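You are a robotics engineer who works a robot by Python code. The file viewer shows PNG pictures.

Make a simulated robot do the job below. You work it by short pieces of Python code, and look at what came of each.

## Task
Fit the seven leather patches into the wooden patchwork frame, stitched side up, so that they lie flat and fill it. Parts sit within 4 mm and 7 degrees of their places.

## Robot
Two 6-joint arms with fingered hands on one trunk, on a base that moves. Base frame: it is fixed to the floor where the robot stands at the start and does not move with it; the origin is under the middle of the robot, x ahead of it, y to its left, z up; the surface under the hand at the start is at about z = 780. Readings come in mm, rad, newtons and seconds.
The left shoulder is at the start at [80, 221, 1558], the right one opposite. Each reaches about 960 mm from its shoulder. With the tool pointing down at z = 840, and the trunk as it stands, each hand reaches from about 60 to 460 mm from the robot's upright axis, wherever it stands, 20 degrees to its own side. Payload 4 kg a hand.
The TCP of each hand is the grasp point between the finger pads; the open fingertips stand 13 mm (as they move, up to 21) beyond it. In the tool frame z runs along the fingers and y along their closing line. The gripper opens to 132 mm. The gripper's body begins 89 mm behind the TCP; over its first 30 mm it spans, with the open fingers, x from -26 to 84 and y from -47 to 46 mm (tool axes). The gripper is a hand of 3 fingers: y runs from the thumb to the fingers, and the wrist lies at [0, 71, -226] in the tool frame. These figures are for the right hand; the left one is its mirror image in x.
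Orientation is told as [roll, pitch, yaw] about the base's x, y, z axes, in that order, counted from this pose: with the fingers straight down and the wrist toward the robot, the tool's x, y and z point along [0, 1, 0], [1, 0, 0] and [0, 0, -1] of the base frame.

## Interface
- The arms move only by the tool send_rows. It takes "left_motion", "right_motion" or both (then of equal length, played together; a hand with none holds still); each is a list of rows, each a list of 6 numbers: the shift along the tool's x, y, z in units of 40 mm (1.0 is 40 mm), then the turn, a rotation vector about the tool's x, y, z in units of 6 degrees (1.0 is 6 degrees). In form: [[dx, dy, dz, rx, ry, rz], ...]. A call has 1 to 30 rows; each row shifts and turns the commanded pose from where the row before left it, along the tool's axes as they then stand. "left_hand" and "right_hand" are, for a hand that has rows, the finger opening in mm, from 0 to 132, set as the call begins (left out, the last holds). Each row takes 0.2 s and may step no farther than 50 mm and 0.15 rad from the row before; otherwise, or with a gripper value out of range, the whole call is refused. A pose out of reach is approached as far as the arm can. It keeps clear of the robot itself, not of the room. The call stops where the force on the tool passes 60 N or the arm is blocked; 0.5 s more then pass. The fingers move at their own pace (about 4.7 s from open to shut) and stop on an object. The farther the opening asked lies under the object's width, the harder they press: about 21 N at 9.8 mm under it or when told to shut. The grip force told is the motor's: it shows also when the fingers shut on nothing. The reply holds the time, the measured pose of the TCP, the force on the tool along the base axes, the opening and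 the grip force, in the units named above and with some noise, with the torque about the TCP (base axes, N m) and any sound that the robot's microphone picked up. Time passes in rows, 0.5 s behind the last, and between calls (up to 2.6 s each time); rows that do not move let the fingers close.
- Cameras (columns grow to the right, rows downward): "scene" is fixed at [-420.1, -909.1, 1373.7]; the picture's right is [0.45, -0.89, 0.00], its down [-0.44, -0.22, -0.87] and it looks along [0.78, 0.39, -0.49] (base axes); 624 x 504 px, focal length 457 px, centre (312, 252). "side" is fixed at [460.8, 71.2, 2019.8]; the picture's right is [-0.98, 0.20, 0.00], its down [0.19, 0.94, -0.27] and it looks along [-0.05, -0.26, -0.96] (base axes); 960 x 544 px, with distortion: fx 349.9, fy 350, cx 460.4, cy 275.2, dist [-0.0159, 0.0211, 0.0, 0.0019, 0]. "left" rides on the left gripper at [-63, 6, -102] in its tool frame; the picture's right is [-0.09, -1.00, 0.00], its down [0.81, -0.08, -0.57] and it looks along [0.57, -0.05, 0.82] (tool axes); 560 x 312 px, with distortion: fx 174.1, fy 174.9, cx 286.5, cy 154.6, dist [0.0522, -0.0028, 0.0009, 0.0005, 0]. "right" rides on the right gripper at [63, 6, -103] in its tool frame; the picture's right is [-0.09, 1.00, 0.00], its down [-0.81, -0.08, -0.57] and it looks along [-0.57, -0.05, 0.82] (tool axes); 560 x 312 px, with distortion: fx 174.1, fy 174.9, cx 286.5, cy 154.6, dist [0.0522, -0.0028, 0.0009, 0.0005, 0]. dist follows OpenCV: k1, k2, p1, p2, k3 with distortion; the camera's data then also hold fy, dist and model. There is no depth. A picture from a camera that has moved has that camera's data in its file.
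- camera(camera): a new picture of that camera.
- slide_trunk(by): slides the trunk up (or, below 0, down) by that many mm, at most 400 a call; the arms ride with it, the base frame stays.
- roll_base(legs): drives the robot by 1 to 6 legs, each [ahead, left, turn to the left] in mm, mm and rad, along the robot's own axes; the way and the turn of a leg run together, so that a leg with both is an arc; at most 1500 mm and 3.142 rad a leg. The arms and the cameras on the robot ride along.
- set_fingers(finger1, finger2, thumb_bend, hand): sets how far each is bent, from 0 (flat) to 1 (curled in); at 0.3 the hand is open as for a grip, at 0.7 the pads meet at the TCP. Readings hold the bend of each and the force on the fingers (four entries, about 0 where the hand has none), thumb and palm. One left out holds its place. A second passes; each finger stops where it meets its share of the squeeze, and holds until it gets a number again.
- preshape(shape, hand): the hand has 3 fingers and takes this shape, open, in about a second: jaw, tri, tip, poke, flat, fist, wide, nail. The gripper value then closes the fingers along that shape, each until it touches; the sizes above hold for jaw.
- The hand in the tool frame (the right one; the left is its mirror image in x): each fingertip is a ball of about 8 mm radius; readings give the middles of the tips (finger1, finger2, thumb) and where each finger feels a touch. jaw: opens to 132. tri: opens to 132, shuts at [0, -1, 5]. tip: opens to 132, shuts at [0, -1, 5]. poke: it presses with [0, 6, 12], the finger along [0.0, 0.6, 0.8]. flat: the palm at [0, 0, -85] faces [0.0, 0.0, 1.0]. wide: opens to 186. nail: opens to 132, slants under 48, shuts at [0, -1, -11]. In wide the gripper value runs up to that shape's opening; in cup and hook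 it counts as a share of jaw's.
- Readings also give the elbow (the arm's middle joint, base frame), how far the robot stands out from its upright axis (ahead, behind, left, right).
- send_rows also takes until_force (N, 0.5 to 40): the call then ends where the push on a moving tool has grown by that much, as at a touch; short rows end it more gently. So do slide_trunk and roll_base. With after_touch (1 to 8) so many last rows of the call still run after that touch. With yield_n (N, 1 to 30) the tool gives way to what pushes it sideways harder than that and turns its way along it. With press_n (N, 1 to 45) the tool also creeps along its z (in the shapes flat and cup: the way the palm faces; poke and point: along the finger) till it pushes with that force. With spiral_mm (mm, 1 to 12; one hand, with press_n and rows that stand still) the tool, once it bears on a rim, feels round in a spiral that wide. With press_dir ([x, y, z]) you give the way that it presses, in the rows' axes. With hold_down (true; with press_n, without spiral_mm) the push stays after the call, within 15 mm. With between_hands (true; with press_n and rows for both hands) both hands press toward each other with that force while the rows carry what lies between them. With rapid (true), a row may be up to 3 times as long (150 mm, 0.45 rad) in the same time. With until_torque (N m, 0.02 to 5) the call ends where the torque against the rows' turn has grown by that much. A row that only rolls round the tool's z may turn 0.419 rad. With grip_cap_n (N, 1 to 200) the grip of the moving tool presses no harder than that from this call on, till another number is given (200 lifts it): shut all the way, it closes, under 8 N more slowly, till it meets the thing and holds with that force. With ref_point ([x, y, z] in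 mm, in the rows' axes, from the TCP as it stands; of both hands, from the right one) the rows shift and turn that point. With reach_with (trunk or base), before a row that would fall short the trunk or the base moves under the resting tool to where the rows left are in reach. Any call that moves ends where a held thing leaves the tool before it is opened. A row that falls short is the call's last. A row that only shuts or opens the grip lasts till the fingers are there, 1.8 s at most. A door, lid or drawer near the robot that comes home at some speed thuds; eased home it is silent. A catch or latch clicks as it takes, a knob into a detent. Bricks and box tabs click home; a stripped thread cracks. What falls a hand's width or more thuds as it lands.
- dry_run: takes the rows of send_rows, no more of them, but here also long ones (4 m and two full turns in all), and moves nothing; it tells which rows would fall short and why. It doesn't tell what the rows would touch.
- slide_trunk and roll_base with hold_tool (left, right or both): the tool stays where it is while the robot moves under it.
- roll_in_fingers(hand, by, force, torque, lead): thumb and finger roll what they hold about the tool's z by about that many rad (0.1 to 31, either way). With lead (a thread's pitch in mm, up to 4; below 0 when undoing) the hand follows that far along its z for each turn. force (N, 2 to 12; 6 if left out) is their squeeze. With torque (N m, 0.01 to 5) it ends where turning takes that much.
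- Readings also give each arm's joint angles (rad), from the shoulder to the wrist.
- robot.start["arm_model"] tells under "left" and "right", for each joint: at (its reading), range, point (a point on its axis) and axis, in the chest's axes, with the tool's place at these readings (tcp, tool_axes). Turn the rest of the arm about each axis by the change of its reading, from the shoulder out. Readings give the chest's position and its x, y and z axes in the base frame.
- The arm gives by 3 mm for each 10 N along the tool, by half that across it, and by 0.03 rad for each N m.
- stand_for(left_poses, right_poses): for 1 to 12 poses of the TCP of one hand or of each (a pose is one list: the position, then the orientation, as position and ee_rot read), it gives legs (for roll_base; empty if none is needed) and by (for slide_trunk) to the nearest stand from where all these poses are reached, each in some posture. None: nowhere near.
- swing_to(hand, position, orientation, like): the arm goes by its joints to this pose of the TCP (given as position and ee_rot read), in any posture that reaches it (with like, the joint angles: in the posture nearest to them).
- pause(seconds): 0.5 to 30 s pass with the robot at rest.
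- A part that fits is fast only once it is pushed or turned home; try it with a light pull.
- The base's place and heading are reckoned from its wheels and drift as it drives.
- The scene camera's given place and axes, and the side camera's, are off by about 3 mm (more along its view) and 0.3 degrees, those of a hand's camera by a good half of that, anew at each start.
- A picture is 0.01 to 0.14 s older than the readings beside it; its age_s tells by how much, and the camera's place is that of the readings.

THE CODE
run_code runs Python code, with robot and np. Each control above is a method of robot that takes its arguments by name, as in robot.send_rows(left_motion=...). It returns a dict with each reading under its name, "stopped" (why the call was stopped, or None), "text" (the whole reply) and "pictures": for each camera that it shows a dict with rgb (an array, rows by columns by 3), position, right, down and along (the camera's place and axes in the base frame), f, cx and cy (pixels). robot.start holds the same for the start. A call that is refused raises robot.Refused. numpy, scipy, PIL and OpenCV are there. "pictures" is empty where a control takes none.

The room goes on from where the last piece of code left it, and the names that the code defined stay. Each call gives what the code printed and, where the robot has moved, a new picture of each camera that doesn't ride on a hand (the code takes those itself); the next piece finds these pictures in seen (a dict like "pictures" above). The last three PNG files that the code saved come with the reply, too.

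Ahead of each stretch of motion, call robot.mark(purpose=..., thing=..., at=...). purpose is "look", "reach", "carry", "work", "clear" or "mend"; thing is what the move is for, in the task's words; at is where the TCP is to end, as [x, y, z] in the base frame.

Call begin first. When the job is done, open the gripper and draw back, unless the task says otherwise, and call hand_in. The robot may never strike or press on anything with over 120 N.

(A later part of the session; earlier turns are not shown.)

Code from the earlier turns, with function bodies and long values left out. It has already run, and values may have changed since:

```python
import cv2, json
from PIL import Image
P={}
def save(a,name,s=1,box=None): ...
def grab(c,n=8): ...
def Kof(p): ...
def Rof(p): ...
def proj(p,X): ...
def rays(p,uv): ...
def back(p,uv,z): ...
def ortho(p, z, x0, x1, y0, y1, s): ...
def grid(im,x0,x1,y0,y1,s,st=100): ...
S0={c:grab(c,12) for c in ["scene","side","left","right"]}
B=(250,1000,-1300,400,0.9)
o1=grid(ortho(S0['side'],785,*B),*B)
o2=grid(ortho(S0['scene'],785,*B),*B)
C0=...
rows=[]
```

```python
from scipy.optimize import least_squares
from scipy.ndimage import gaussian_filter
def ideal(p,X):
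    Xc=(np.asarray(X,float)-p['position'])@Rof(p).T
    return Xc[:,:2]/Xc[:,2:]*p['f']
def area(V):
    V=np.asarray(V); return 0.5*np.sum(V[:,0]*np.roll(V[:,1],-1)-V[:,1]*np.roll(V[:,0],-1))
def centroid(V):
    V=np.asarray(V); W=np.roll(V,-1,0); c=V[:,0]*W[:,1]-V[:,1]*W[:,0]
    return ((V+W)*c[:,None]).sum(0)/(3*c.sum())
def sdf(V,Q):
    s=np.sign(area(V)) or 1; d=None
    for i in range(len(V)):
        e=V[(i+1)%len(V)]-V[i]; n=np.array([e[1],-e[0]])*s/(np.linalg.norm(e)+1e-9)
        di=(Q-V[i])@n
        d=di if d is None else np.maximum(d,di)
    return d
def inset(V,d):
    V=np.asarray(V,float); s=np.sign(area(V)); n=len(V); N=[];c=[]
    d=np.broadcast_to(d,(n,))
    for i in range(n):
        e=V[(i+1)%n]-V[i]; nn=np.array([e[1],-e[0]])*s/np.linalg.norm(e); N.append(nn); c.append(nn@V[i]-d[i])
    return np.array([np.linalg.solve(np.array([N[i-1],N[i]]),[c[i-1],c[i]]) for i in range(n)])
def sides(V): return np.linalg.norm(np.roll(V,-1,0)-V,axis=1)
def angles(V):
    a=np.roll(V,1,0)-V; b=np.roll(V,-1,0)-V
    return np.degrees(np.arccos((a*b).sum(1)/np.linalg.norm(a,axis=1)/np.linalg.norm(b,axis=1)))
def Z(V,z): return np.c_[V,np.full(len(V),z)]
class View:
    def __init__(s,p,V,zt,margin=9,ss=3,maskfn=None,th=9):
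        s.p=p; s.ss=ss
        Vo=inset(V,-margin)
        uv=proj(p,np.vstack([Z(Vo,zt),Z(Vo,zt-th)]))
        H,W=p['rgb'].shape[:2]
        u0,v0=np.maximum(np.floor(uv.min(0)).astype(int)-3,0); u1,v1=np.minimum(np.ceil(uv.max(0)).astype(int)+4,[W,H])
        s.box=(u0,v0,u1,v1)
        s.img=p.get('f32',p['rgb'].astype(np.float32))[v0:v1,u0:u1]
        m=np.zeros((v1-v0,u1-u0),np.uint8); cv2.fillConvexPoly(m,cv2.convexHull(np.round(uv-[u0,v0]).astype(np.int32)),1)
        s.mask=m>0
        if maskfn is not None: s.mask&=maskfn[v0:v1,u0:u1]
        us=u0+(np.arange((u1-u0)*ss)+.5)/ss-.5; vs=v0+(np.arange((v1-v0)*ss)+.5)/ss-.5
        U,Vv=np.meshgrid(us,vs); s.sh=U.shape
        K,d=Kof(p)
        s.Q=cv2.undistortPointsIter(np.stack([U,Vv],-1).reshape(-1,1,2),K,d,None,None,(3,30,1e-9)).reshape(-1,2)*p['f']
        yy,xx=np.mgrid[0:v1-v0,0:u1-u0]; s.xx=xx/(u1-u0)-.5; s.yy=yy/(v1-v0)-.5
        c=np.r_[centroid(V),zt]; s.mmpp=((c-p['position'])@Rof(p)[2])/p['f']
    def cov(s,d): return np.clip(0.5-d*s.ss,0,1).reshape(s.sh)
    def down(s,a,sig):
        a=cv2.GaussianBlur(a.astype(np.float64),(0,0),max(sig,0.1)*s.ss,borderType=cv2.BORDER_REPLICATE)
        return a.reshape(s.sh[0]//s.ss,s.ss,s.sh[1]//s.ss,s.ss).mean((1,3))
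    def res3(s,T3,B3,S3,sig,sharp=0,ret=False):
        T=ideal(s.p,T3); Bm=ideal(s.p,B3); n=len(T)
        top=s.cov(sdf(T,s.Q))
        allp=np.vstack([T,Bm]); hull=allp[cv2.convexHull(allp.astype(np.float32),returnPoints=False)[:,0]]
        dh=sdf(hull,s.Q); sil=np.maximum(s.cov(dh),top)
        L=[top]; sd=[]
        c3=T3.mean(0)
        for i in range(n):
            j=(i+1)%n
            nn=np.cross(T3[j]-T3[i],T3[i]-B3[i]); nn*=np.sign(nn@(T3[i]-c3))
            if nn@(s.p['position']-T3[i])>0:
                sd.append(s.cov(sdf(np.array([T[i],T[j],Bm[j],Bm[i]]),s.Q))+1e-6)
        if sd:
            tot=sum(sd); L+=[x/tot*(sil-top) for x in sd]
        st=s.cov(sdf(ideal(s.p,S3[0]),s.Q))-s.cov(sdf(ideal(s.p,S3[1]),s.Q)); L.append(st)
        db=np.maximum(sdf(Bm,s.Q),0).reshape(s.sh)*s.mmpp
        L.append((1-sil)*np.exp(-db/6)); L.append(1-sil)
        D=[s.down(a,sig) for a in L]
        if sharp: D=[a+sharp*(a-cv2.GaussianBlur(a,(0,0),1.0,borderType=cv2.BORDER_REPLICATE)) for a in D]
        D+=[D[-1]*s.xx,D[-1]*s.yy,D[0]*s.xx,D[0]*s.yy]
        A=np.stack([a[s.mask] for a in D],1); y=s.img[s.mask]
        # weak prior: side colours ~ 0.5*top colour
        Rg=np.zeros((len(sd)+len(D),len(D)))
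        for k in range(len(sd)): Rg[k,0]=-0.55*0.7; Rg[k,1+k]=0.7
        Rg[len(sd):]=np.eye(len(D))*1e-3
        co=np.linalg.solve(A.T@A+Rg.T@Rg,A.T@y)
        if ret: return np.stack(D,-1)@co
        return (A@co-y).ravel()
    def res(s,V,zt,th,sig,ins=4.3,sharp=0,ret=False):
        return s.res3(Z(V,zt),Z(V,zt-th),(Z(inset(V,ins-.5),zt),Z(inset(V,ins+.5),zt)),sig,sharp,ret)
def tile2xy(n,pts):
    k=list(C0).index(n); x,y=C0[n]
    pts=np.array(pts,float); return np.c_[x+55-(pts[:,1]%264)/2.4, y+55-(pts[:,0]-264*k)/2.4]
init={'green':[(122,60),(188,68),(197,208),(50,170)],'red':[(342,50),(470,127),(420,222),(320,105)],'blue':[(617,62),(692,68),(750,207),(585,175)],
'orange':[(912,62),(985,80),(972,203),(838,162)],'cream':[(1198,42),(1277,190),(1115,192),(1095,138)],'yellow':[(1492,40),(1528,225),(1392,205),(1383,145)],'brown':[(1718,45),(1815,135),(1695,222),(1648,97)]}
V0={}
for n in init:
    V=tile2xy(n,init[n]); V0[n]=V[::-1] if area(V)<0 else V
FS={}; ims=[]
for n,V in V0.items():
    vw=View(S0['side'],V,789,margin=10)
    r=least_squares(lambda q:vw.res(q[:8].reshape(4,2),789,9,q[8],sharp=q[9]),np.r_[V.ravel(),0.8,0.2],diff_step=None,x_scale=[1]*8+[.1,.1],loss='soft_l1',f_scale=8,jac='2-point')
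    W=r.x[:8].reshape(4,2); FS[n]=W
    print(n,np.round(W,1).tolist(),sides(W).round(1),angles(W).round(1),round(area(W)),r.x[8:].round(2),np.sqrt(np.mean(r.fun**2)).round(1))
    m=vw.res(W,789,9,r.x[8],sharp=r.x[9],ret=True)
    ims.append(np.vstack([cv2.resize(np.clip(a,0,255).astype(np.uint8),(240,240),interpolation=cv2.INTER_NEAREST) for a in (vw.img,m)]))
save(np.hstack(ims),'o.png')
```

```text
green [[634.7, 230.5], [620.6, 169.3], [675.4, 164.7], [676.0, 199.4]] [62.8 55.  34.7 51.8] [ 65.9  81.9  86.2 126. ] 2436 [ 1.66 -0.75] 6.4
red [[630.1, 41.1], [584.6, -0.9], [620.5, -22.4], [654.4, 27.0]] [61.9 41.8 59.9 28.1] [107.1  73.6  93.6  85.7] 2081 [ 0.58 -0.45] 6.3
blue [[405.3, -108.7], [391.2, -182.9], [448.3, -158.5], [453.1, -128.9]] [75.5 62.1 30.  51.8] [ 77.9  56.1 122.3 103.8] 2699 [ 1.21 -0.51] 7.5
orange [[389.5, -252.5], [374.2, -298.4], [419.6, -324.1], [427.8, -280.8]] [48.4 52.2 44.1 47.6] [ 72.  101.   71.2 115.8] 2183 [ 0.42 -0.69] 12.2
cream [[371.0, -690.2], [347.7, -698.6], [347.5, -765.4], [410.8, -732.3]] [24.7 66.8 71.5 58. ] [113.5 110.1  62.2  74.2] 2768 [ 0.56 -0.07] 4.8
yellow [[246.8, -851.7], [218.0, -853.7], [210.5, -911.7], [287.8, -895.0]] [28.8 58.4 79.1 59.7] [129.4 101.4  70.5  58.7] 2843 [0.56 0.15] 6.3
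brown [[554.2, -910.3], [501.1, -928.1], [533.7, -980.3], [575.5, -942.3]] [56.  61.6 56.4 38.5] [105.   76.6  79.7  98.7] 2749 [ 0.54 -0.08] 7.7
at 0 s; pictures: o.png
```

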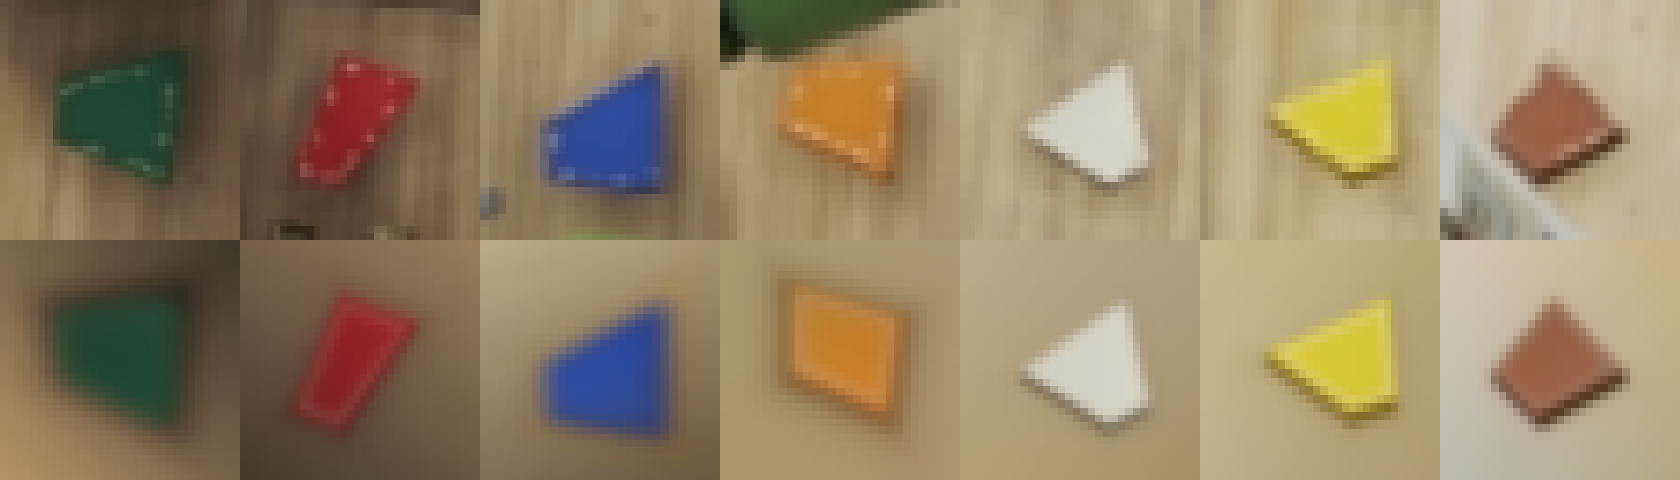

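```python
def numjac(f,steps):
    def J(q):
        r0=f(q); out=np.empty((len(r0),len(q)))
        for i,h in enumerate(steps):
            d=np.zeros(len(q)); d[i]=h; out[:,i]=(f(q+d)-f(q-d))/(2*h)
        return out
    return J
def lsq(f,q0,steps,fs=8,nfev=25):
    return least_squares(f,q0,jac=numjac(f,steps),x_scale=np.array(steps)*10,loss='soft_l1',f_scale=fs,max_nfev=nfev,xtol=1e-7,ftol=1e-5)
def polymask(p,polys,z):
    m=np.ones(p['rgb'].shape[:2],np.uint8)
    for q in polys: cv2.fillPoly(m,[np.round(proj(p,Z(q,z))).astype(np.int32)],0)
    return m>0
MK={('orange','side'):[(990,0),(1056,0),(1056,263),(1015,263),(990,100)],('brown','side'):[(1584,0),(1760,0),(1584,130)],
('orange','right'):[(915,835),(990,835),(1056,880),(1056,1050),(985,990),(915,920)],('green','left'):[(197,528),(264,528),(264,790),(197,790)]}
use={'green':['side','left'],'red':['side','left','scene'],'blue':['side','left','right','scene'],'orange':['side','scene','right'],'cream':['side','scene'],'yellow':['side','scene'],'brown':['side','scene']}
PSF={'side':(0.55,0),'scene':(0.35,0.9),'left':(0.55,0),'right':(0.55,0)}
off0={'side':(0,0),'scene':(11,8),'left':(2,2),'right':(2,0)}
FM={};OFF={};ims=[]
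for n,V in V0.items():
    vs=[];o0=[]
    for c in use[n]:
        mk=polymask(S0[c],[tile2xy(n,MK[n,c])],788) if (n,c) in MK else None
        o=np.array(off0[c],float)
        if (n,c)==('green','left'): o=np.array([2,9.])
        vs.append(View(S0[c],V+o,789,margin=9,maskfn=mk)); o0.append(o)
    def f(q,ret=False):
        W=q[:8].reshape(4,2); o=np.vstack([[0,0],q[9:].reshape(-1,2)])
        out=[v.res(W+o[i],789,q[8],PSF[c][0],sharp=PSF[c][1],ret=ret) for i,(v,c) in enumerate(zip(vs,use[n]))]
        return out if ret else np.concatenate([a*(0.5 if c=='scene' else 1) for a,c in zip(out,use[n])])
    q0=np.r_[V.ravel(),9,np.ravel(o0[1:])]
    r=lsq(f,q0,[0.1]*len(q0))
    W=r.x[:8].reshape(4,2); FM[n]=W; OFF[n]=dict(zip(use[n][1:],r.x[9:].reshape(-1,2)))
    print(n,np.round(W,1).tolist(),sides(W).round(1),angles(W).round(1),round(area(W)),use[n],r.x[8:].round(2),np.sqrt(np.mean(r.fun**2)).round(1))
    for v,m in zip(vs,f(r.x,True)):
        ims.append(np.vstack([cv2.resize(np.clip(a,0,255).astype(np.uint8),(200,200),interpolation=cv2.INTER_NEAREST) for a in (v.img,m*v.mask[...,None])]))
save(np.vstack([np.hstack(ims[:9]),np.hstack(ims[9:18])]),'o.png')
```

```text
green [[635.0, 231.2], [616.7, 167.9], [673.4, 168.5], [681.0, 198.6]] [66.  56.8 31.  56.4] [ 70.7  73.2 104.8 111.3] 2607 ['side', 'left'] [24.97  1.42  7.44] 6.7
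red [[631.3, 41.0], [581.7, -1.4], [620.8, -23.0], [656.5, 29.0]] [65.2 44.7 63.1 27.9] [114.   69.4  95.6  81. ] 2233 ['side', 'left', 'scene'] [ 8.55 -0.11  4.07 12.61 11.31] 8.2
blue [[407.5, -112.3], [392.1, -182.3], [448.2, -157.9], [452.2, -127.6]] [71.7 61.2 30.6 47.2] [ 83.6  54.  121.1 101.3] 2483 ['side', 'left', 'right', 'scene'] [ 7.51 -1.75  1.08 -1.39 -0.33 10.92  9.4 ] 10.1
orange [[389.7, -251.3], [372.5, -306.7], [420.8, -312.9], [430.4, -283.5]] [58.  48.8 31.  51.8] [ 69.   80.1 100.6 110.4] 2146 ['side', 'scene', 'right'] [ 9.04  9.6   8.1  -2.48  1.51] 7.5
cream [[370.7, -690.0], [346.6, -699.9], [348.3, -764.8], [411.4, -732.8]] [26.  65.  70.8 59.1] [111.3 110.8  64.5  73.3] 2792 ['side', 'scene'] [9.65 9.44 5.24] 7.4
yellow [[246.9, -852.0], [218.1, -854.2], [211.2, -909.4], [287.2, -894.8]] [28.9 55.6 77.4 58.7] [129.  101.4  72.   57.6] 2708 ['side', 'scene'] [9.7  7.41 3.66] 7.7
brown [[554.7, -910.6], [500.8, -928.0], [534.1, -983.7], [576.0, -940.4]] [56.7 64.9 60.3 36.6] [107.6  77.   75.  100.4] 2878 ['side', 'scene'] [ 9.24 11.19  3.43] 9.4
at 0 s; pictures: o.png
```

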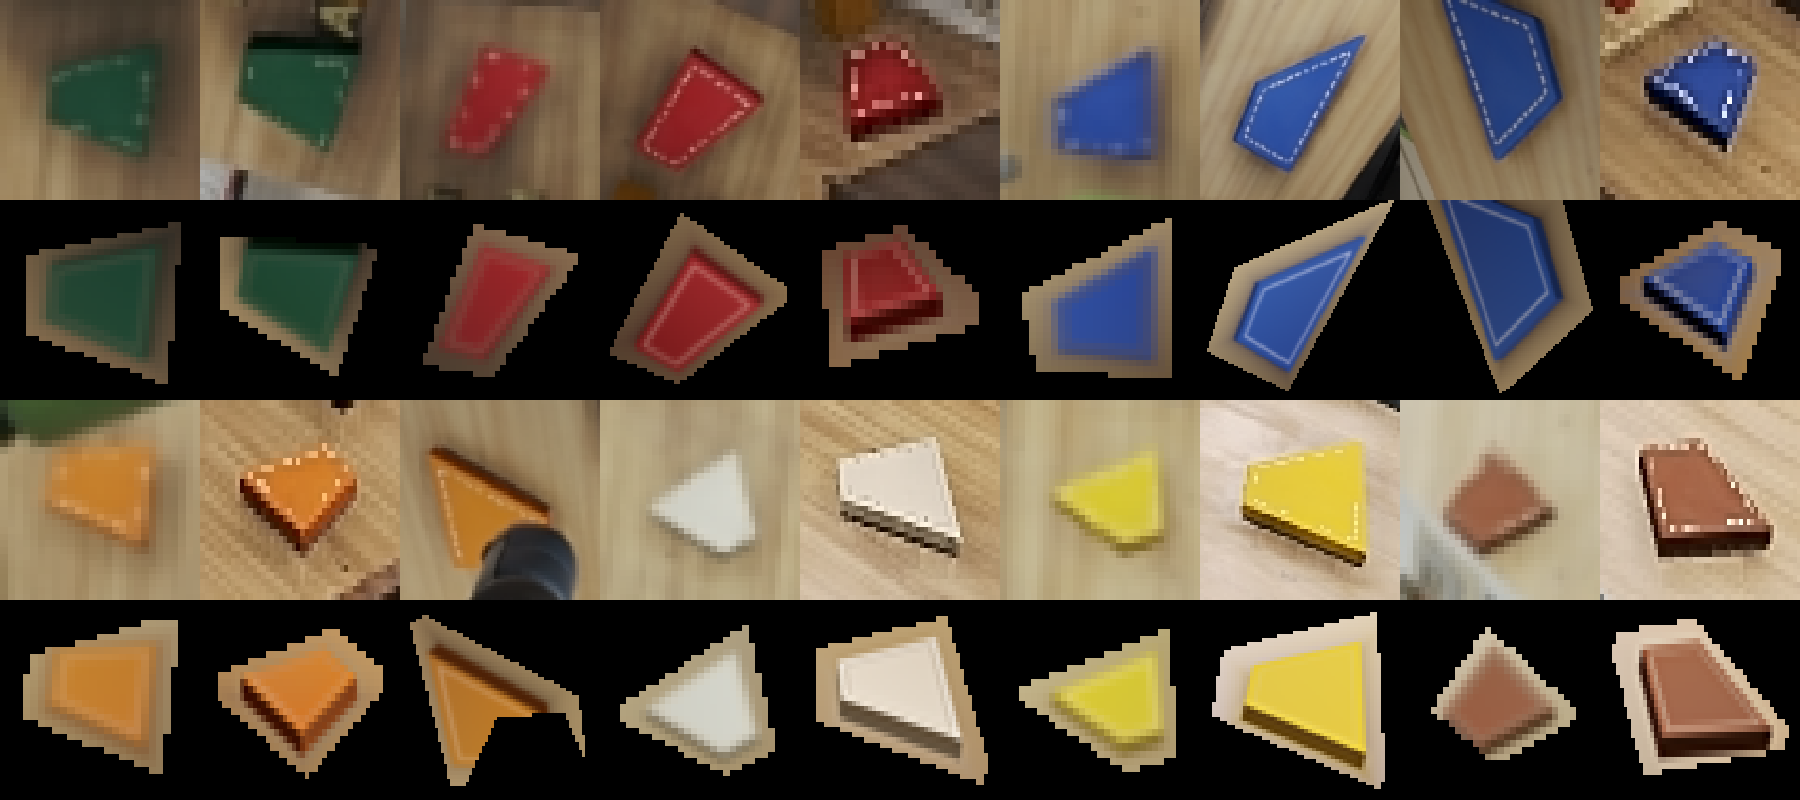

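```python
def z2p(pts,box,s): return np.array(box[:2])+(np.array(pts,float)+.5)/s-.5
Fi=back(S0['scene'],z2p([(712,188),(1178,408),(925,655),(330,338)],(220,240),10),790)[:,:2]-[9.5,6.5]
Fo=back(S0['scene'],z2p([(712,146),(1262,402),(940,722),(228,340)],(220,240),10),790)[:,:2]-[9.5,6.5]
if area(Fi)<0: Fi=Fi[::-1];Fo=Fo[::-1]
print(Fi.round(1),sides(Fi).round(1),angles(Fi).round(1),area(Fi))
print(Fo.round(1),sides(Fo).round(1),angles(Fo).round(1),area(Fo))
print(sum(area(v) for v in FM.values()),sum(sides(v).sum() for v in FM.values()))
B=(270,500,-600,-320,4)
def drawp(im,V,B,col=(255,0,255)):
    x0,x1,y0,y1,s=B
    pts=np.c_[(y1-V[:,1])*s-.5,(x1-V[:,0])*s-.5]
    cv2.polylines(im,[np.round(pts*16).astype(np.int32)],True,col,1,cv2.LINE_AA,4); return im
o=ortho(S0['scene'],790,*B); drawp(o,Fi+[9.5,6.5],B); drawp(o,Fo+[9.5,6.5],B); save(o,'o.png')
try:
    import shapely; print('shapely')
except Exception as e: print(e)
import os; print(os.cpu_count())
```

```text
[[ 342.2 -366.6]
 [ 291.  -553. ]
 [ 405.7 -561.9]
 [ 446.7 -413.8]] [193.3 115.  153.7 114.7] [ 81.1  79.1 101.1  98.8] 19629.55315828714
[[ 330.3 -345.2]
 [ 270.9 -566.7]
 [ 416.9 -578.6]
 [ 465.7 -403.3]] [229.3 146.5 181.9 147.3] [ 81.8  79.6 100.9  97.7] 29808.201471667147
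17847.014071737423 1471.271344411405
No module named 'shapely'
2
at 0 s; pictures: o.png
```

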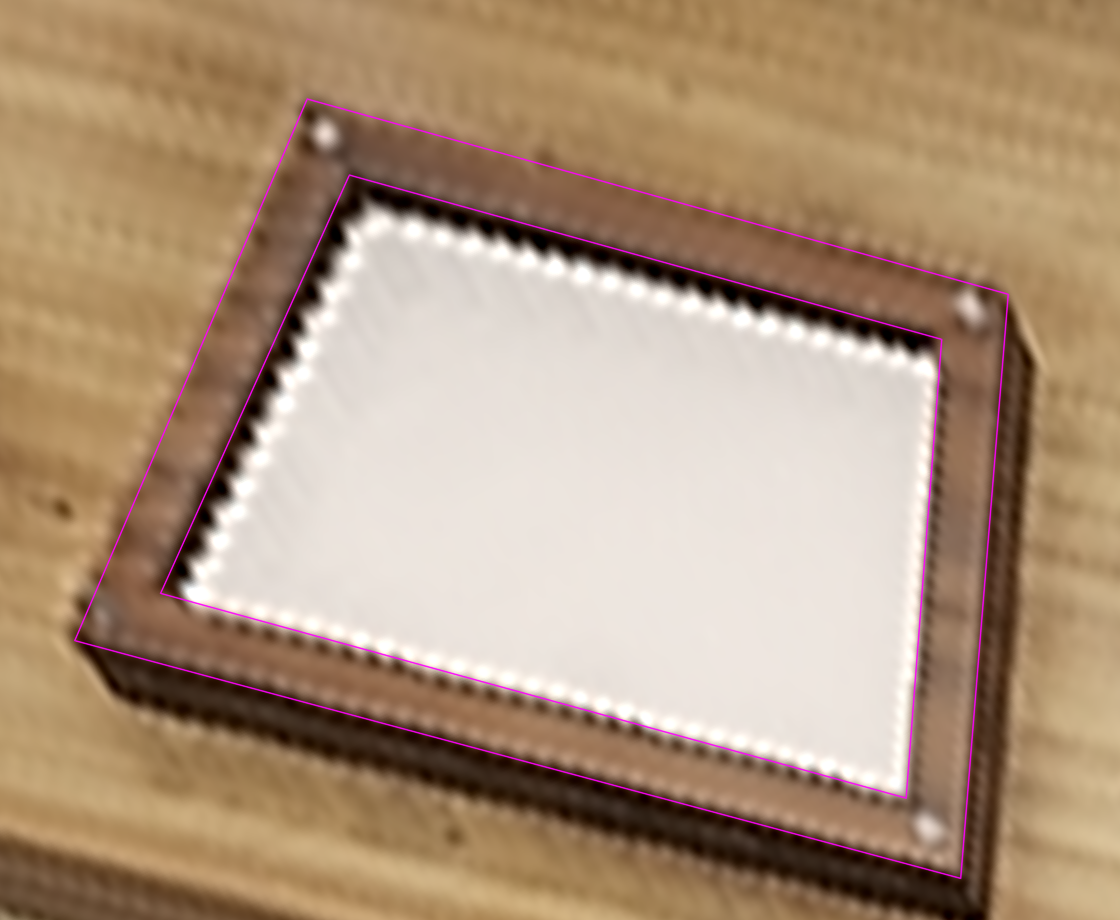

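```python
import itertools,time
names=list(FM)
def rot2(a): return np.array([[np.cos(a),-np.sin(a)],[np.sin(a),np.cos(a)]])
def rigid(A,Bq):
    ca,cb=A.mean(0),Bq.mean(0); H=(A-ca).T@(Bq-cb); a=np.arctan2(H[0,1]-H[1,0],H[0,0]+H[1,1]); R=rot2(a)
    return a,cb-R@ca
def ap(V,a,t): return V@rot2(a).T+t
def cr(a,b): return a[0]*b[1]-a[1]*b[0]
G={n:inset(FM[n],-1.0) for n in names}
DP={frozenset([n]):[(0,G[n],{n:G[n]})] for n in names}
t0=time.time()
for k in range(2,8):
    for S in itertools.combinations(names,k):
        S=frozenset(S); out=[]; first=sorted(S)[0]
        for j in range(1,k):
            for A in itertools.combinations(sorted(S),j):
                if first not in A: continue
                A=frozenset(A); Bs=S-A
                for ca,Qa,pa in DP.get(A,[]):
                    la,aa=sides(Qa),angles(Qa)
                    for cb,Qb,pb in DP.get(Bs,[]):
                        lb,ab=sides(Qb),angles(Qb)
                        for i in range(4):
                            for m in range(4):
                                dl=la[i]-lb[m]; d1=aa[i]+ab[(m+1)%4]-180; d2=aa[(i+1)%4]+ab[m]-180
                                if abs(dl)>6 or abs(d1)>8 or abs(d2)>8: continue
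                                a,t=rigid(Qb[[(m+1)%4,m]],Qa[[i,(i+1)%4]]); Q=ap(Qb,a,t)
                                N=np.array([Qa[(i+2)%4],Qa[(i+3)%4],Q[(m+2)%4],Q[(m+3)%4]])
                                out.append((ca+cb+(dl/2)**2+(d1/2.5)**2+(d2/2.5)**2,N,{**pa,**{n:ap(v,a,t) for n,v in pb.items()}}))
        out.sort(key=lambda x:x[0])
        if out: DP[S]=out[:40]
sol=[]
for c,Q,pp in DP.get(frozenset(names),[]):
    for s in range(4):
        a,t=rigid(np.roll(Q,s,0),Fi); e=np.sqrt(((ap(np.roll(Q,s,0),a,t)-Fi)**2).sum(1).mean())
        sol.append((e,c,{n:ap(v,a,t) for n,v in pp.items()}))
sol.sort(key=lambda x:x[0]); print(time.time()-t0,[(round(e,1),round(c,1)) for e,c,_ in sol[:20]])
COL={'green':(20,120,60),'red':(210,30,30),'blue':(40,70,200),'orange':(240,140,30),'cream':(220,215,190),'yellow':(240,220,30),'brown':(150,80,50)}
def drawsol(pp,F,B=(270,470,-590,-340,2)):
    x0,x1,y0,y1,s=B; im=np.full((int((x1-x0)*s),int((y1-y0)*s),3),255,np.uint8)
    for n,V in pp.items():
        cv2.fillPoly(im,[np.round(np.c_[(y1-V[:,1])*s-.5,(x1-V[:,0])*s-.5]*16).astype(np.int32)],COL[n],cv2.LINE_AA,4)
    return drawp(im,F,B,(0,0,0))
if sol:
    ims=[drawsol({n:inset(v,1) for n,v in s[2].items()},Fi) for s in (sol*9)[:9]]
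    save(np.vstack([np.hstack(ims[i:i+3]) for i in (0,3,6)]),'o.png')
```

```text
0.06083106994628906 [(np.float64(2.1), np.float64(19.1)), (np.float64(2.1), np.float64(21.2)), (np.float64(2.1), np.float64(21.2)), (np.float64(2.1), np.float64(22.2)), (np.float64(2.1), np.float64(22.7)), (np.float64(2.1), np.float64(21.7)), (np.float64(2.1), np.float64(22.7)), (np.float64(2.1), np.float64(23.2)), (np.float64(2.1), np.float64(18.5)), (np.float64(2.1), np.float64(20.7)), (np.float64(21.3), np.float64(19.1)), (np.float64(21.3), np.float64(21.2)), (np.float64(21.3), np.float64(21.2)), (np.float64(21.3), np.float64(22.2)), (np.float64(21.3), np.float64(22.7)), (np.float64(21.3), np.float64(21.7)), (np.float64(21.3), np.float64(22.7)), (np.float64(21.3), np.float64(23.2)), (np.float64(21.3), np.float64(18.5)), (np.float64(21.3), np.float64(20.7))]
at 0 s; pictures: o.png
```

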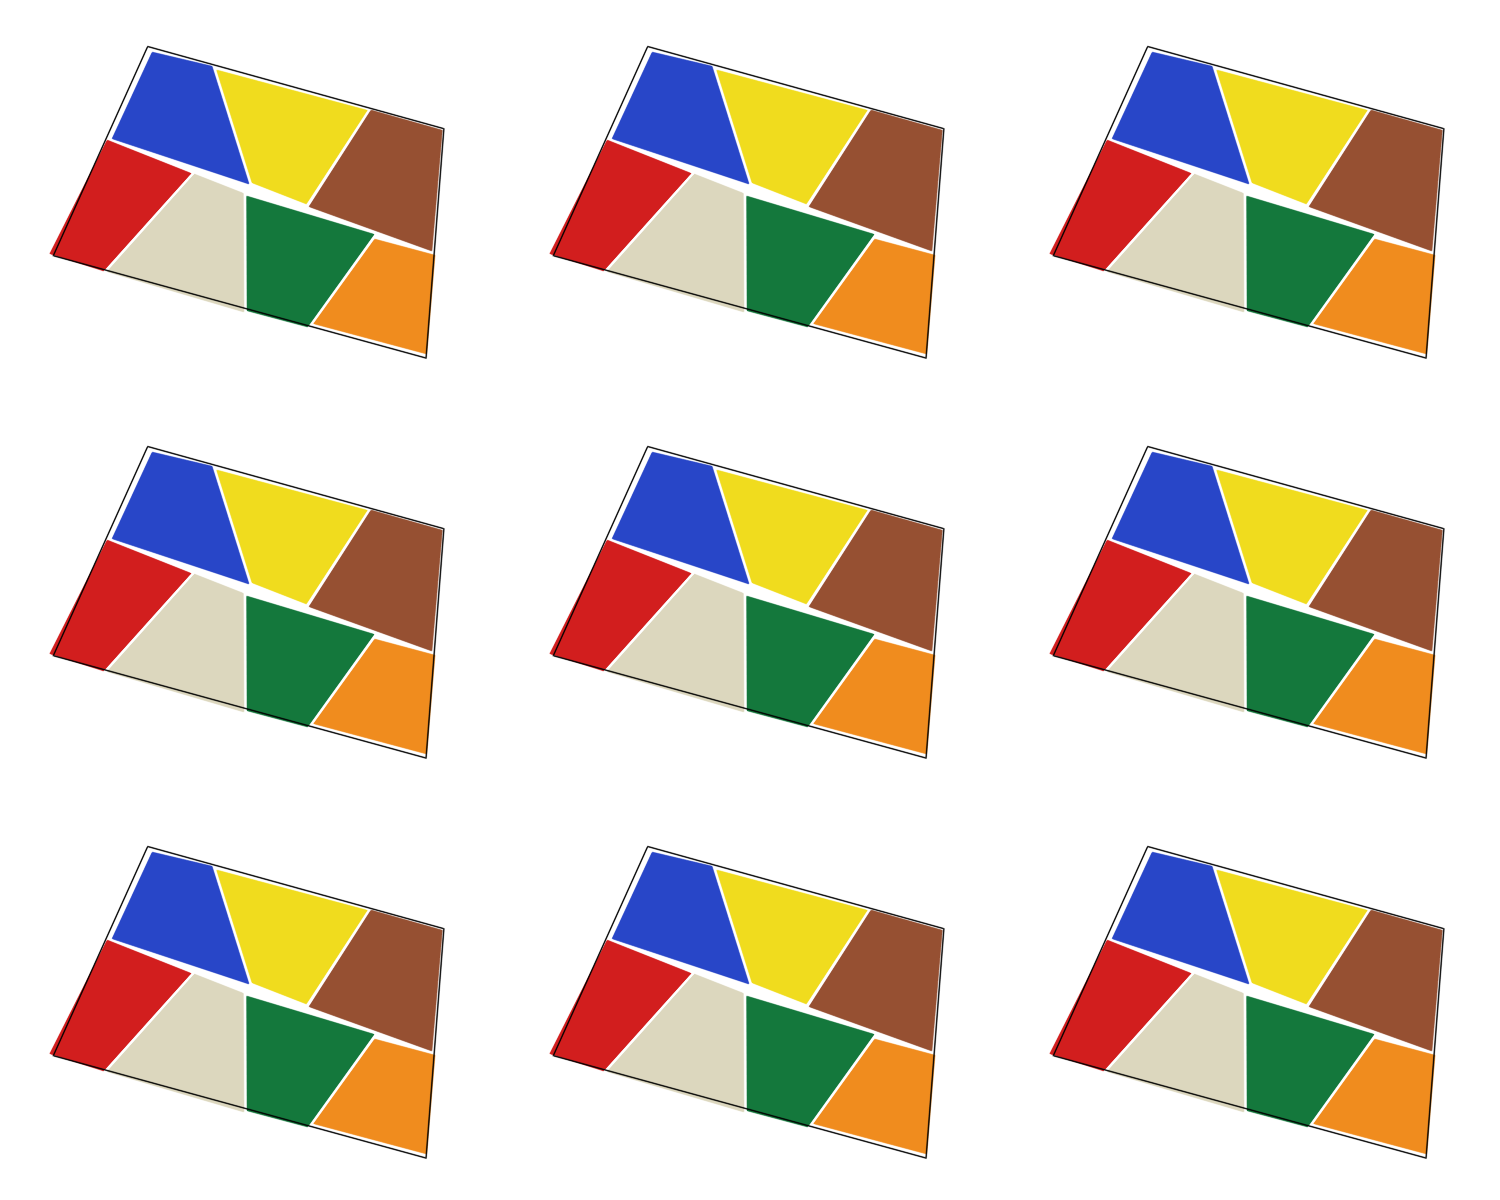

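```python
pp0=sol[0][2]
def cells(F,t):
    # F: near-left, near-right, far-right, far-left
    L=F[0]+(F[3]-F[0])*t[0]; R=F[1]+(F[2]-F[1])*t[1]
    N=lambda s:F[0]+(F[1]-F[0])*s; M=lambda s:L+(R-L)*s; T=lambda s:F[3]+(F[2]-F[3])*s
    n=[0,t[2],t[3],t[4],1]; m=[0,t[5],t[6],t[7],1]; m2=[0,t[8],t[9],1]; u=[0,t[10],t[11],1]
    o={}
    for i,k in enumerate(['red','cream','green','orange']): o[k]=np.array([N(n[i]),N(n[i+1]),M(m[i+1]),M(m[i])])
    for i,k in enumerate(['blue','yellow','brown']): o[k]=np.array([M(m2[i]),M(m2[i+1]),T(u[i+1]),T(u[i])])
    return o
t_0=np.array([.55,.45,.14,.52,.69,.26,.42,.82,.43,.61,.22,.75])
c0=cells(Fi,t_0)
PV={}
for n in names:
    s=min(range(4),key=lambda s:((np.roll(pp0[n],s,0)-c0[n])**2).sum()); PV[n]=np.roll(FM[n],s,0)
def f(q,ret=False):
    F=q[:8].reshape(4,2); cc=cells(F,q[8:20]); r=[(inset(F,-q[21])-Fi).ravel()*0.7,[(q[21]-q[20])*1]]
    tg={}
    for n in names:
        W=inset(cc[n],q[20]); a,t=rigid(PV[n],W); r.append((ap(PV[n],a,t)-W).ravel()); tg[n]=(W,a)
    return tg if ret else np.concatenate(r)
r=least_squares(f,np.r_[Fi.ravel(),t_0,1,0.5]); QL=r.x; print(r.x.round(3),np.sqrt(np.mean(r.fun**2)))
TG=f(r.x,True)
print(sides(r.x[:8].reshape(4,2)),angles(r.x[:8].reshape(4,2)))
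for n in names: print(n,centroid(PV[n]).round(1),centroid(TG[n][0]).round(1),round(np.degrees(TG[n][1]),1),sides(TG[n][0]).round(1),sides(PV[n]).round(1),angles(TG[n][0]).round(1),angles(PV[n]).round(1))
save(drawsol({n:TG[n][0] for n in names},Fi,(270,470,-590,-340,4)),'o.png')
B=(-900,1000,-1500,800,0.5)
save(np.hstack([grid(ortho(S0['side'],780,*B),*B,200)]),'o2.png')
```

```text
[ 3.42930e+02 -3.67019e+02  2.92965e+02 -5.52369e+02  4.04704e+02
 -5.60989e+02  4.44909e+02 -4.15068e+02  5.74000e-01  4.51000e-01
  1.48000e-01  5.21000e-01  6.85000e-01  2.69000e-01  4.28000e-01
  8.23000e-01  4.31000e-01  6.07000e-01  2.16000e-01  7.47000e-01
  7.77000e-01  1.00200e+00] 0.5073788512583977
[191.96571318 112.07094957 151.35816766 112.7323562 ] [ 79.8585793   79.32481306 100.99304929  99.82355834]
green [648.4 192.4] [ 342.2 -488. ] 178.2 [30.2 54.5 65.6 58. ] [31.  56.4 66.  56.8] [104.9 111.8  72.9  70.4] [104.8 111.3  70.7  73.2]
red [621.    9.5] [ 368.7 -399.9] 99.1 [27.  64.9 44.4 63.1] [27.9 65.2 44.7 63.1] [ 79.9 115.8  68.9  95.4] [ 81.  114.   69.4  95.6]
blue [ 421.6 -145.6] [ 411.5 -430.2] -7.1 [71.6 60.4 31.6 46.5] [71.7 61.2 30.6 47.2] [ 84.6  53.8 121.9  99.8] [ 83.6  54.  121.1 101.3]
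orange [ 401.1 -287.6] [ 322.2 -531.3] 1.6 [58.5 49.  29.3 54.4] [58.  48.8 31.  51.8] [ 68.2  79.3 105.4 107.1] [ 69.   80.1 100.6 110.4]
cream [ 370.7 -726.1] [ 349.8 -438.2] -132.6 [69.4 58.1 26.3 64.8] [70.8 59.1 26.  65. ] [ 64.2  75.1 109.6 111.1] [ 64.5  73.3 111.3 110.8]
yellow [ 241.7 -881.5] [ 402.4 -482.7] 64.0 [29.2 56.3 78.  60.6] [28.9 55.6 77.4 58.7] [126.2 103.1  72.5  58.1] [129.  101.4  72.   57.6]
brown [ 539.3 -942.3] [ 379.7 -533. ] -50.6 [65.6 59.9 37.  56.4] [64.9 60.3 36.6 56.7] [ 76.9  74.6 101.  107.5] [ 77.   75.  100.4 107.6]
at 0 s; pictures: o.png, o2.png
```

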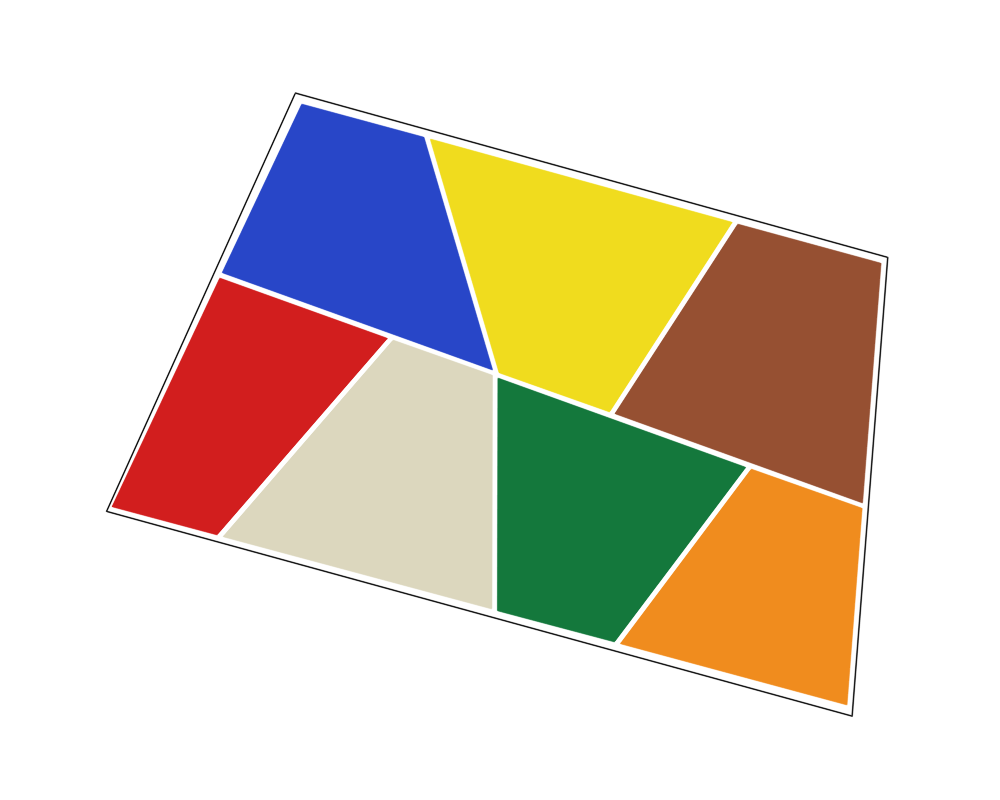

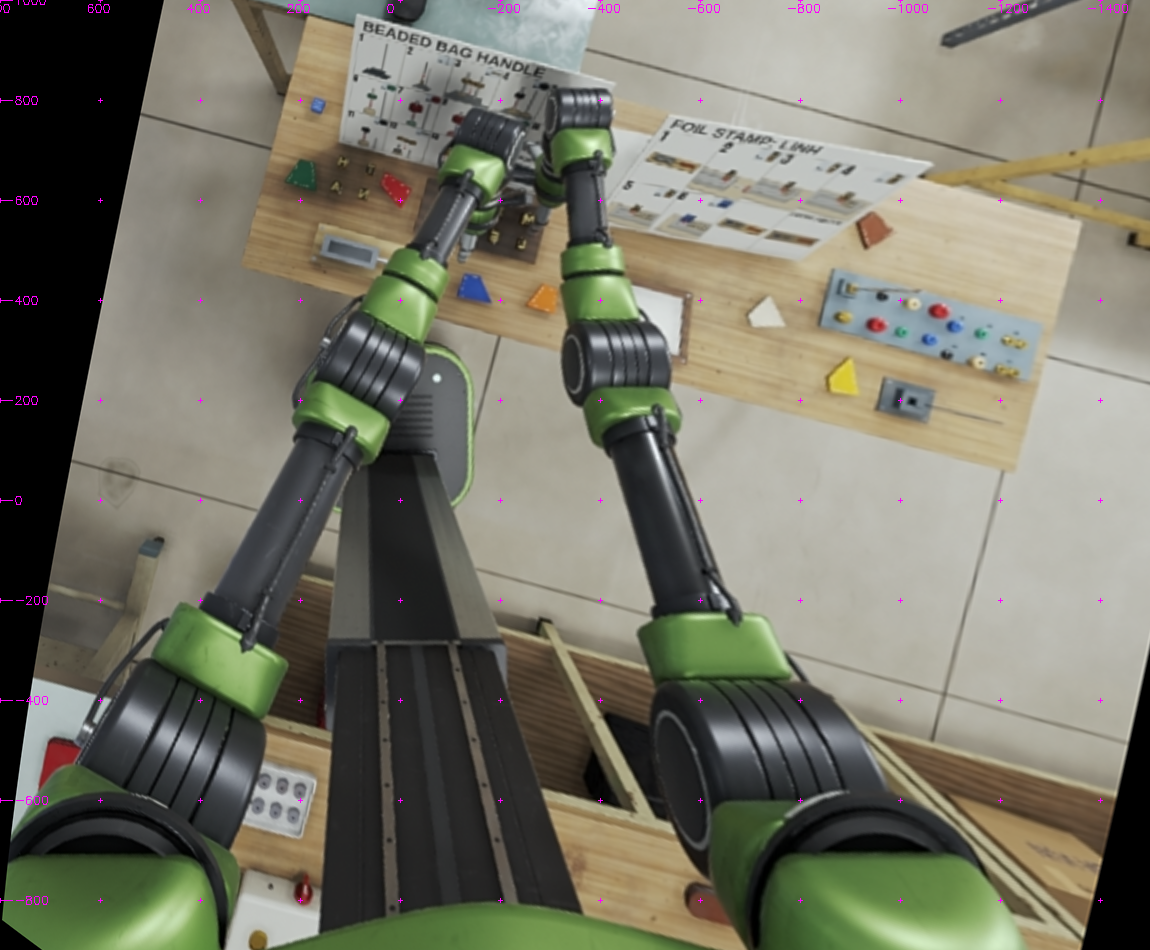

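```python
from scipy.spatial.transform import Rotation as Ro
AM=robot.start['arm_model']
R0=np.array([[0,1,0],[1,0,0],[0,0,-1.]]).T
def Rtool(rpy): return Ro.from_euler('xyz',rpy).as_matrix()@R0
def Ryaw(d): return Rtool([0,0,np.radians(d)])
def rod(a,t):
    K=np.array([[0,-a[2],a[1]],[a[2],0,-a[0]],[-a[1],a[0],0]]); return np.eye(3)+np.sin(t)*K+(1-np.cos(t))*K@K
IDX=[0,1,3,4,5,6]
MM={h:dict(at=np.array(AM[h]['at'])[IDX],rg=np.array(AM[h]['range'])[IDX],pt=np.array(AM[h]['point'])[IDX],ax=np.array([np.array(AM[h]['axis'][i])/np.linalg.norm(AM[h]['axis'][i]) for i in IDX]),tcp=np.array(AM[h]['tcp']),R=np.array(AM[h]['tool_axes']).T) for h in AM}
def fk(h,q):
    m=MM[h]; R=np.eye(3); t=np.zeros(3); pts=[];axs=[]
    for i in range(6):
        pts.append(R@m['pt'][i]+t); axs.append(R@m['ax'][i])
        Ri=rod(m['ax'][i],q[i]-m['at'][i]); t=t+R@(m['pt'][i]-Ri@m['pt'][i]); R=R@Ri
    return R@m['tcp']+t,R@m['R'],np.array(pts),np.array(axs)
def ik(h,p,R,q,it=30):
    q=np.array(q,float)
    for k in range(it):
        P_,R_,pts,axs=fk(h,q)
        e=np.r_[(p-P_)/300,cv2.Rodrigues(R@R_.T)[0].ravel()]
        if np.abs(e).max()<2e-4: return q,True
        J=np.vstack([np.cross(axs,P_-pts).T/300,axs.T])
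        dq=np.linalg.solve(J.T@J+1e-4*np.eye(6),J.T@e); q+=dq/max(1,np.abs(dq).max()/0.4)
    return q,False
def chest(st):
    x,y,hd,dz=st; Rc=Ro.from_euler('z',hd).as_matrix(); return np.array([x,y,1557+dz])+Rc@[5.5,4,0],Rc
def margin(h,q):
    m=MM[h]; d=np.minimum(q-m['rg'][:,0],m['rg'][:,1]-q); d[2]=min(d[2],q[2]-0.15); return d.min(),d.argmin()
def ikall(h,st,p,R):
    c,Rc=chest(st); pl=Rc.T@(np.array(p)-c); Rl=Rc.T@R; out=[]
    sh=MM[h]['pt'][1]; az=np.arctan2(pl[1]-sh[1],pl[0]-sh[0])*(1 if h=='left' else -1)
    for q5,q6 in [(0,-1.2),(2.5,1.2),(-2.5,1.2)]:
        for q7 in (-2,0,2):
            q,ok=ik(h,pl,Rl,[az,0.3,1.2,q5,q6,q7])
            q=(q+np.pi)%(2*np.pi)-np.pi
            if ok and q[2]>0 and not any(np.abs(q-o).max()<0.02 for o in out): out.append(q)
    return out
st=(30,-330,np.radians(-14),-100)
for h in ['left','right']:
  for nm,p in [('frame',(370,-470,802)),('green',(648,192,802)),('brown',(540,-940,802))]:
    print(h,nm)
    for yw in range(-180,180,30):
        o=ikall(h,st,p,Ryaw(yw))
        if o: print('  ',yw,[(q.round(2).tolist(),round(float(margin(h,q)[0]),2)) for q in o])
```

```text
left frame
   -180 [([-0.95, -0.03, 1.55, -0.67, -1.29, -1.84], 0.71), ([-0.95, -0.03, 1.55, 2.47, 1.29, 1.3], 0.39)]
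   -150 [([-0.96, 0.07, 1.44, -0.69, -1.62, -1.41], 0.38), ([-0.96, 0.07, 1.44, 2.45, 1.62, 1.73], 0.38)]
   -120 [([-0.92, 0.16, 1.32, -0.57, -1.9, -1.0], 0.11), ([-0.92, 0.16, 1.32, 2.57, 1.9, 2.14], 0.11)]
   -90 [([-0.86, 0.23, 1.23, -0.34, -2.08, -0.54], -0.08), ([-0.86, 0.23, 1.23, 2.81, 2.08, 2.6], -0.08)]
   -60 [([-0.78, 0.26, 1.19, -0.01, -2.15, -0.02], -0.15), ([-0.78, 0.26, 1.19, 3.13, 2.15, 3.12], -0.27)]
   -30 [([-0.71, 0.24, 1.22, 0.31, -2.09, 0.5], -0.09), ([-0.71, 0.24, 1.22, -2.83, 2.09, -2.65], -0.09)]
   0 [([-0.64, 0.17, 1.31, 0.56, -1.92, 0.96], 0.09), ([-0.64, 0.17, 1.31, -2.58, 1.92, -2.18], 0.09)]
   30 [([-0.6, 0.08, 1.43, 0.69, -1.65, 1.38], 0.36), ([-0.61, 0.08, 1.43, -2.46, 1.65, -1.76], 0.36)]
   60 [([-0.61, -0.02, 1.54, 0.68, -1.32, 1.8], 0.68), ([-0.61, -0.02, 1.54, -2.46, 1.32, -1.34], 0.4)]
   90 [([-0.67, -0.1, 1.63, 0.49, -1.0, 2.33], 0.67), ([-0.67, -0.1, 1.63, -2.66, 1.0, -0.81], 0.21)]
   120 [([-0.78, -0.14, 1.66, 0.03, -0.83, 3.1], -0.1), ([-0.78, -0.14, 1.66, -3.12, 0.83, -0.04], -0.25)]
   150 [([-0.88, -0.11, 1.63, -0.45, -0.97, -2.39], 0.61), ([-0.88, -0.11, 1.63, 2.69, 0.97, 0.75], 0.17)]
left green
   -180 [([0.91, 0.45, 0.9, 0.55, -0.85, 2.22], 0.75), ([0.91, 0.45, 0.9, -2.59, 0.85, -0.92], 0.27)]
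   -150 [([0.84, 0.4, 0.98, 0.07, -0.69, 3.03], -0.03), ([0.84, 0.4, 0.98, -3.07, 0.69, -0.11], -0.21)]
   -120 [([0.77, 0.43, 0.93, -0.47, -0.8, -2.39], 0.61), ([0.77, 0.43, 0.93, 2.67, 0.8, 0.75], 0.19)]
   -90 [([0.72, 0.55, 0.75, -0.72, -1.06, -1.76], 0.6), ([0.72, 0.55, 0.75, 2.42, 1.06, 1.38], 0.44)]
   150 [([0.95, 0.59, 0.68, 0.73, -1.12, 1.63], 0.53), ([0.95, 0.59, 0.68, -2.41, 1.12, -1.51], 0.45)]
left brown
right frame
   -180 [([-0.6, -0.31, 1.81, -0.3, -0.86, -2.67], 0.33), ([-0.6, -0.32, 1.81, 2.85, 0.86, 0.47], 0.02)]
   -150 [([-0.45, -0.32, 1.82, 0.27, -0.85, 2.72], 0.28), ([-0.46, -0.32, 1.82, -2.87, 0.85, -0.42], -0.01)]
   -120 [([-0.34, -0.26, 1.77, 0.61, -1.14, 2.04], 0.79), ([-0.34, -0.26, 1.77, -2.53, 1.14, -1.1], 0.33)]
   -90 [([-0.3, -0.17, 1.69, 0.7, -1.5, 1.59], 0.51), ([-0.3, -0.17, 1.69, -2.44, 1.5, -1.56], 0.42)]
   -60 [([-0.32, -0.08, 1.6, 0.64, -1.81, 1.19], 0.19), ([-0.32, -0.08, 1.6, -2.5, 1.81, -1.95], 0.19)]
   -30 [([-0.39, 0.0, 1.52, 0.47, -2.06, 0.77], -0.05), ([-0.39, 0.0, 1.52, -2.67, 2.06, -2.37], -0.05)]
   0 [([-0.47, 0.05, 1.47, 0.18, -2.19, 0.28], -0.18), ([-0.47, 0.04, 1.47, -2.96, 2.19, -2.86], -0.18)]
   30 [([-0.57, 0.05, 1.47, -0.16, -2.2, -0.25], -0.19), ([-0.57, 0.05, 1.47, 2.98, 2.2, 2.89], -0.19)]
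   60 [([-0.65, 0.01, 1.51, -0.45, -2.07, -0.75], -0.06), ([-0.65, 0.01, 1.51, 2.69, 2.07, 2.4], -0.06)]
   90 [([-0.72, -0.07, 1.59, -0.63, -1.83, -1.17], 0.18), ([-0.72, -0.07, 1.59, 2.51, 1.83, 1.97], 0.18)]
   120 [([-0.74, -0.16, 1.69, -0.7, -1.52, -1.56], 0.49), ([-0.74, -0.16, 1.69, 2.45, 1.52, 1.58], 0.42)]
   150 [([-0.7, -0.26, 1.77, -0.62, -1.16, -2.01], 0.8), ([-0.7, -0.26, 1.77, 2.52, 1.16, 1.13], 0.34)]
right green
right brown
   -180 [([0.5, 0.63, 0.59, 0.66, -0.79, 2.03], 0.44), ([0.5, 0.63, 0.59, -2.48, 0.79, -1.12], 0.38)]
   90 [([0.33, 0.75, 0.38, -0.78, -0.87, -1.7], 0.23), ([0.33, 0.75, 0.38, 2.36, 0.87, 1.44], 0.23)]
   120 [([0.38, 0.57, 0.7, -0.44, -0.67, -2.45], 0.55), ([0.38, 0.57, 0.7, 2.7, 0.67, 0.69], 0.16)]
   150 [([0.44, 0.55, 0.74, 0.18, -0.61, 2.87], 0.14), ([0.44, 0.55, 0.74, -2.96, 0.61, -0.27], -0.1)]
at 0 s; pictures: none, as the robot has not moved
```

```python
def tri(obs):
    A=np.zeros((3,3));b=np.zeros(3)
    for p,uv in obs:
        d=rays(p,[uv])[0]; d/=np.linalg.norm(d); M=np.eye(3)-np.outer(d,d); A+=M; b+=M@p['position']
    X=np.linalg.solve(A,b); return X.round(0),[np.linalg.norm(proj(p,X)-uv).round(1) for p,uv in obs]
sc=lambda u,v:(S0['scene'],z2p([u,v],(80,120),3)); sd=lambda u,v:(S0['side'],z2p([u,v],(300,40),4))
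for nm,o in {'foil top right':[sc(1225,133),sd(236,283)],'foil top left':[sc(762,42),sd(200,748)],'foil bot right':[sc(1093,517),sd(456,462)],
 'rod1 top':[sc(1256,368),sd(475,260)],'rod1 bot':[sc(1212,562),sd(492,368)],'rod2 top':[sc(1510,655),sd(687,97)],'rod2 bot':[sc(1433,875),sd(682,216)],
 'bead top right':[sc(703,18),sd(146,868)],'table FL':[sc(47,265),sd(697,1640)],'screw FR':[sc(787,481),sd(563,645)],'screw NR':[sc(700,564),sd(696,630)],
 'T':[sc(349,217),sd(411,1364)],'N':[sc(310,231),sd(470,1367)],'H':[sc(318,204),sd(403,1437)],'A':[sc(279,217),sd(463,1440)]}.items(): print(nm,tri(o))
print('wall foot',back(S0['scene'],[(20,287),(80,262)],0).round())
print('legs',back(S0['scene'],[(146,385),(238,328),(331,376)],0).round())
print('base front',tri([(S0['scene'],np.array([159.5,445.5])),sd(850,1113)]))
rs=[robot.camera(camera='right') for i in range(10)]
print(rs[0].keys()); print(rs[0]['text'])
if 'right_position' in rs[0]:
    for k in ['right_position','right_ee_rot','right_fingertips','right_force','robot x, y, heading']: print(k,np.mean([r[k] for r in rs],0).round(4),np.std([r[k] for r in rs],0).round(4))
print(np.std([r['pictures']['right']['position'] for r in rs],0),np.std([r['pictures']['right']['along'] for r in rs],0))
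```

```text
foil top right (array([ 625., -818., 1050.]), [np.float64(0.1), np.float64(0.0)])
foil top left (array([ 703., -408., 1050.]), [np.float64(0.3), np.float64(0.3)])
foil bot right (array([ 477., -792.,  792.]), [np.float64(0.5), np.float64(0.3)])
rod1 top (array([ 424., -879.,  964.]), [np.float64(1.0), np.float64(0.5)])
rod1 bot (array([ 424., -880.,  813.]), [np.float64(0.5), np.float64(0.2)])
rod2 top (array([  195., -1024.,   958.]), [np.float64(0.8), np.float64(0.3)])
rod2 bot (array([  196., -1025.,   811.]), [np.float64(0.1), np.float64(0.0)])
bead top right (array([ 754., -323., 1050.]), [np.float64(0.7), np.float64(0.7)])
table FL (array([468., 315., 782.]), [np.float64(0.5), np.float64(0.4)])
screw FR (array([ 410., -569.,  798.]), [np.float64(0.3), np.float64(0.2)])
screw NR (array([ 281., -558.,  799.]), [np.float64(0.4), np.float64(0.2)])
T (array([656.,  58., 815.]), [np.float64(0.6), np.float64(0.6)])
N (array([608.,  70., 814.]), [np.float64(0.4), np.float64(0.3)])
H (array([671., 113., 816.]), [np.float64(0.5), np.float64(0.5)])
A (array([623., 126., 815.]), [np.float64(0.2), np.float64(0.2)])
wall foot [[ 713. 1430.    0.]
 [1044. 1365.    0.]]
legs [[ 484.  298.    0.]
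 [ 953.  175.    0.]
 [ 866. -350.    0.]]
base front (array([ 154., -136.,  264.]), [np.float64(0.4), np.float64(0.2)])
dict_keys(['stopped', 'text', 'taken', 'pictures'])
taken
[1.13686838e-13 2.84217094e-14 2.27373675e-13] [6.93889390e-18 1.11022302e-16 2.22044605e-16]
at 0 s; pictures: none, as the robot has not moved
```

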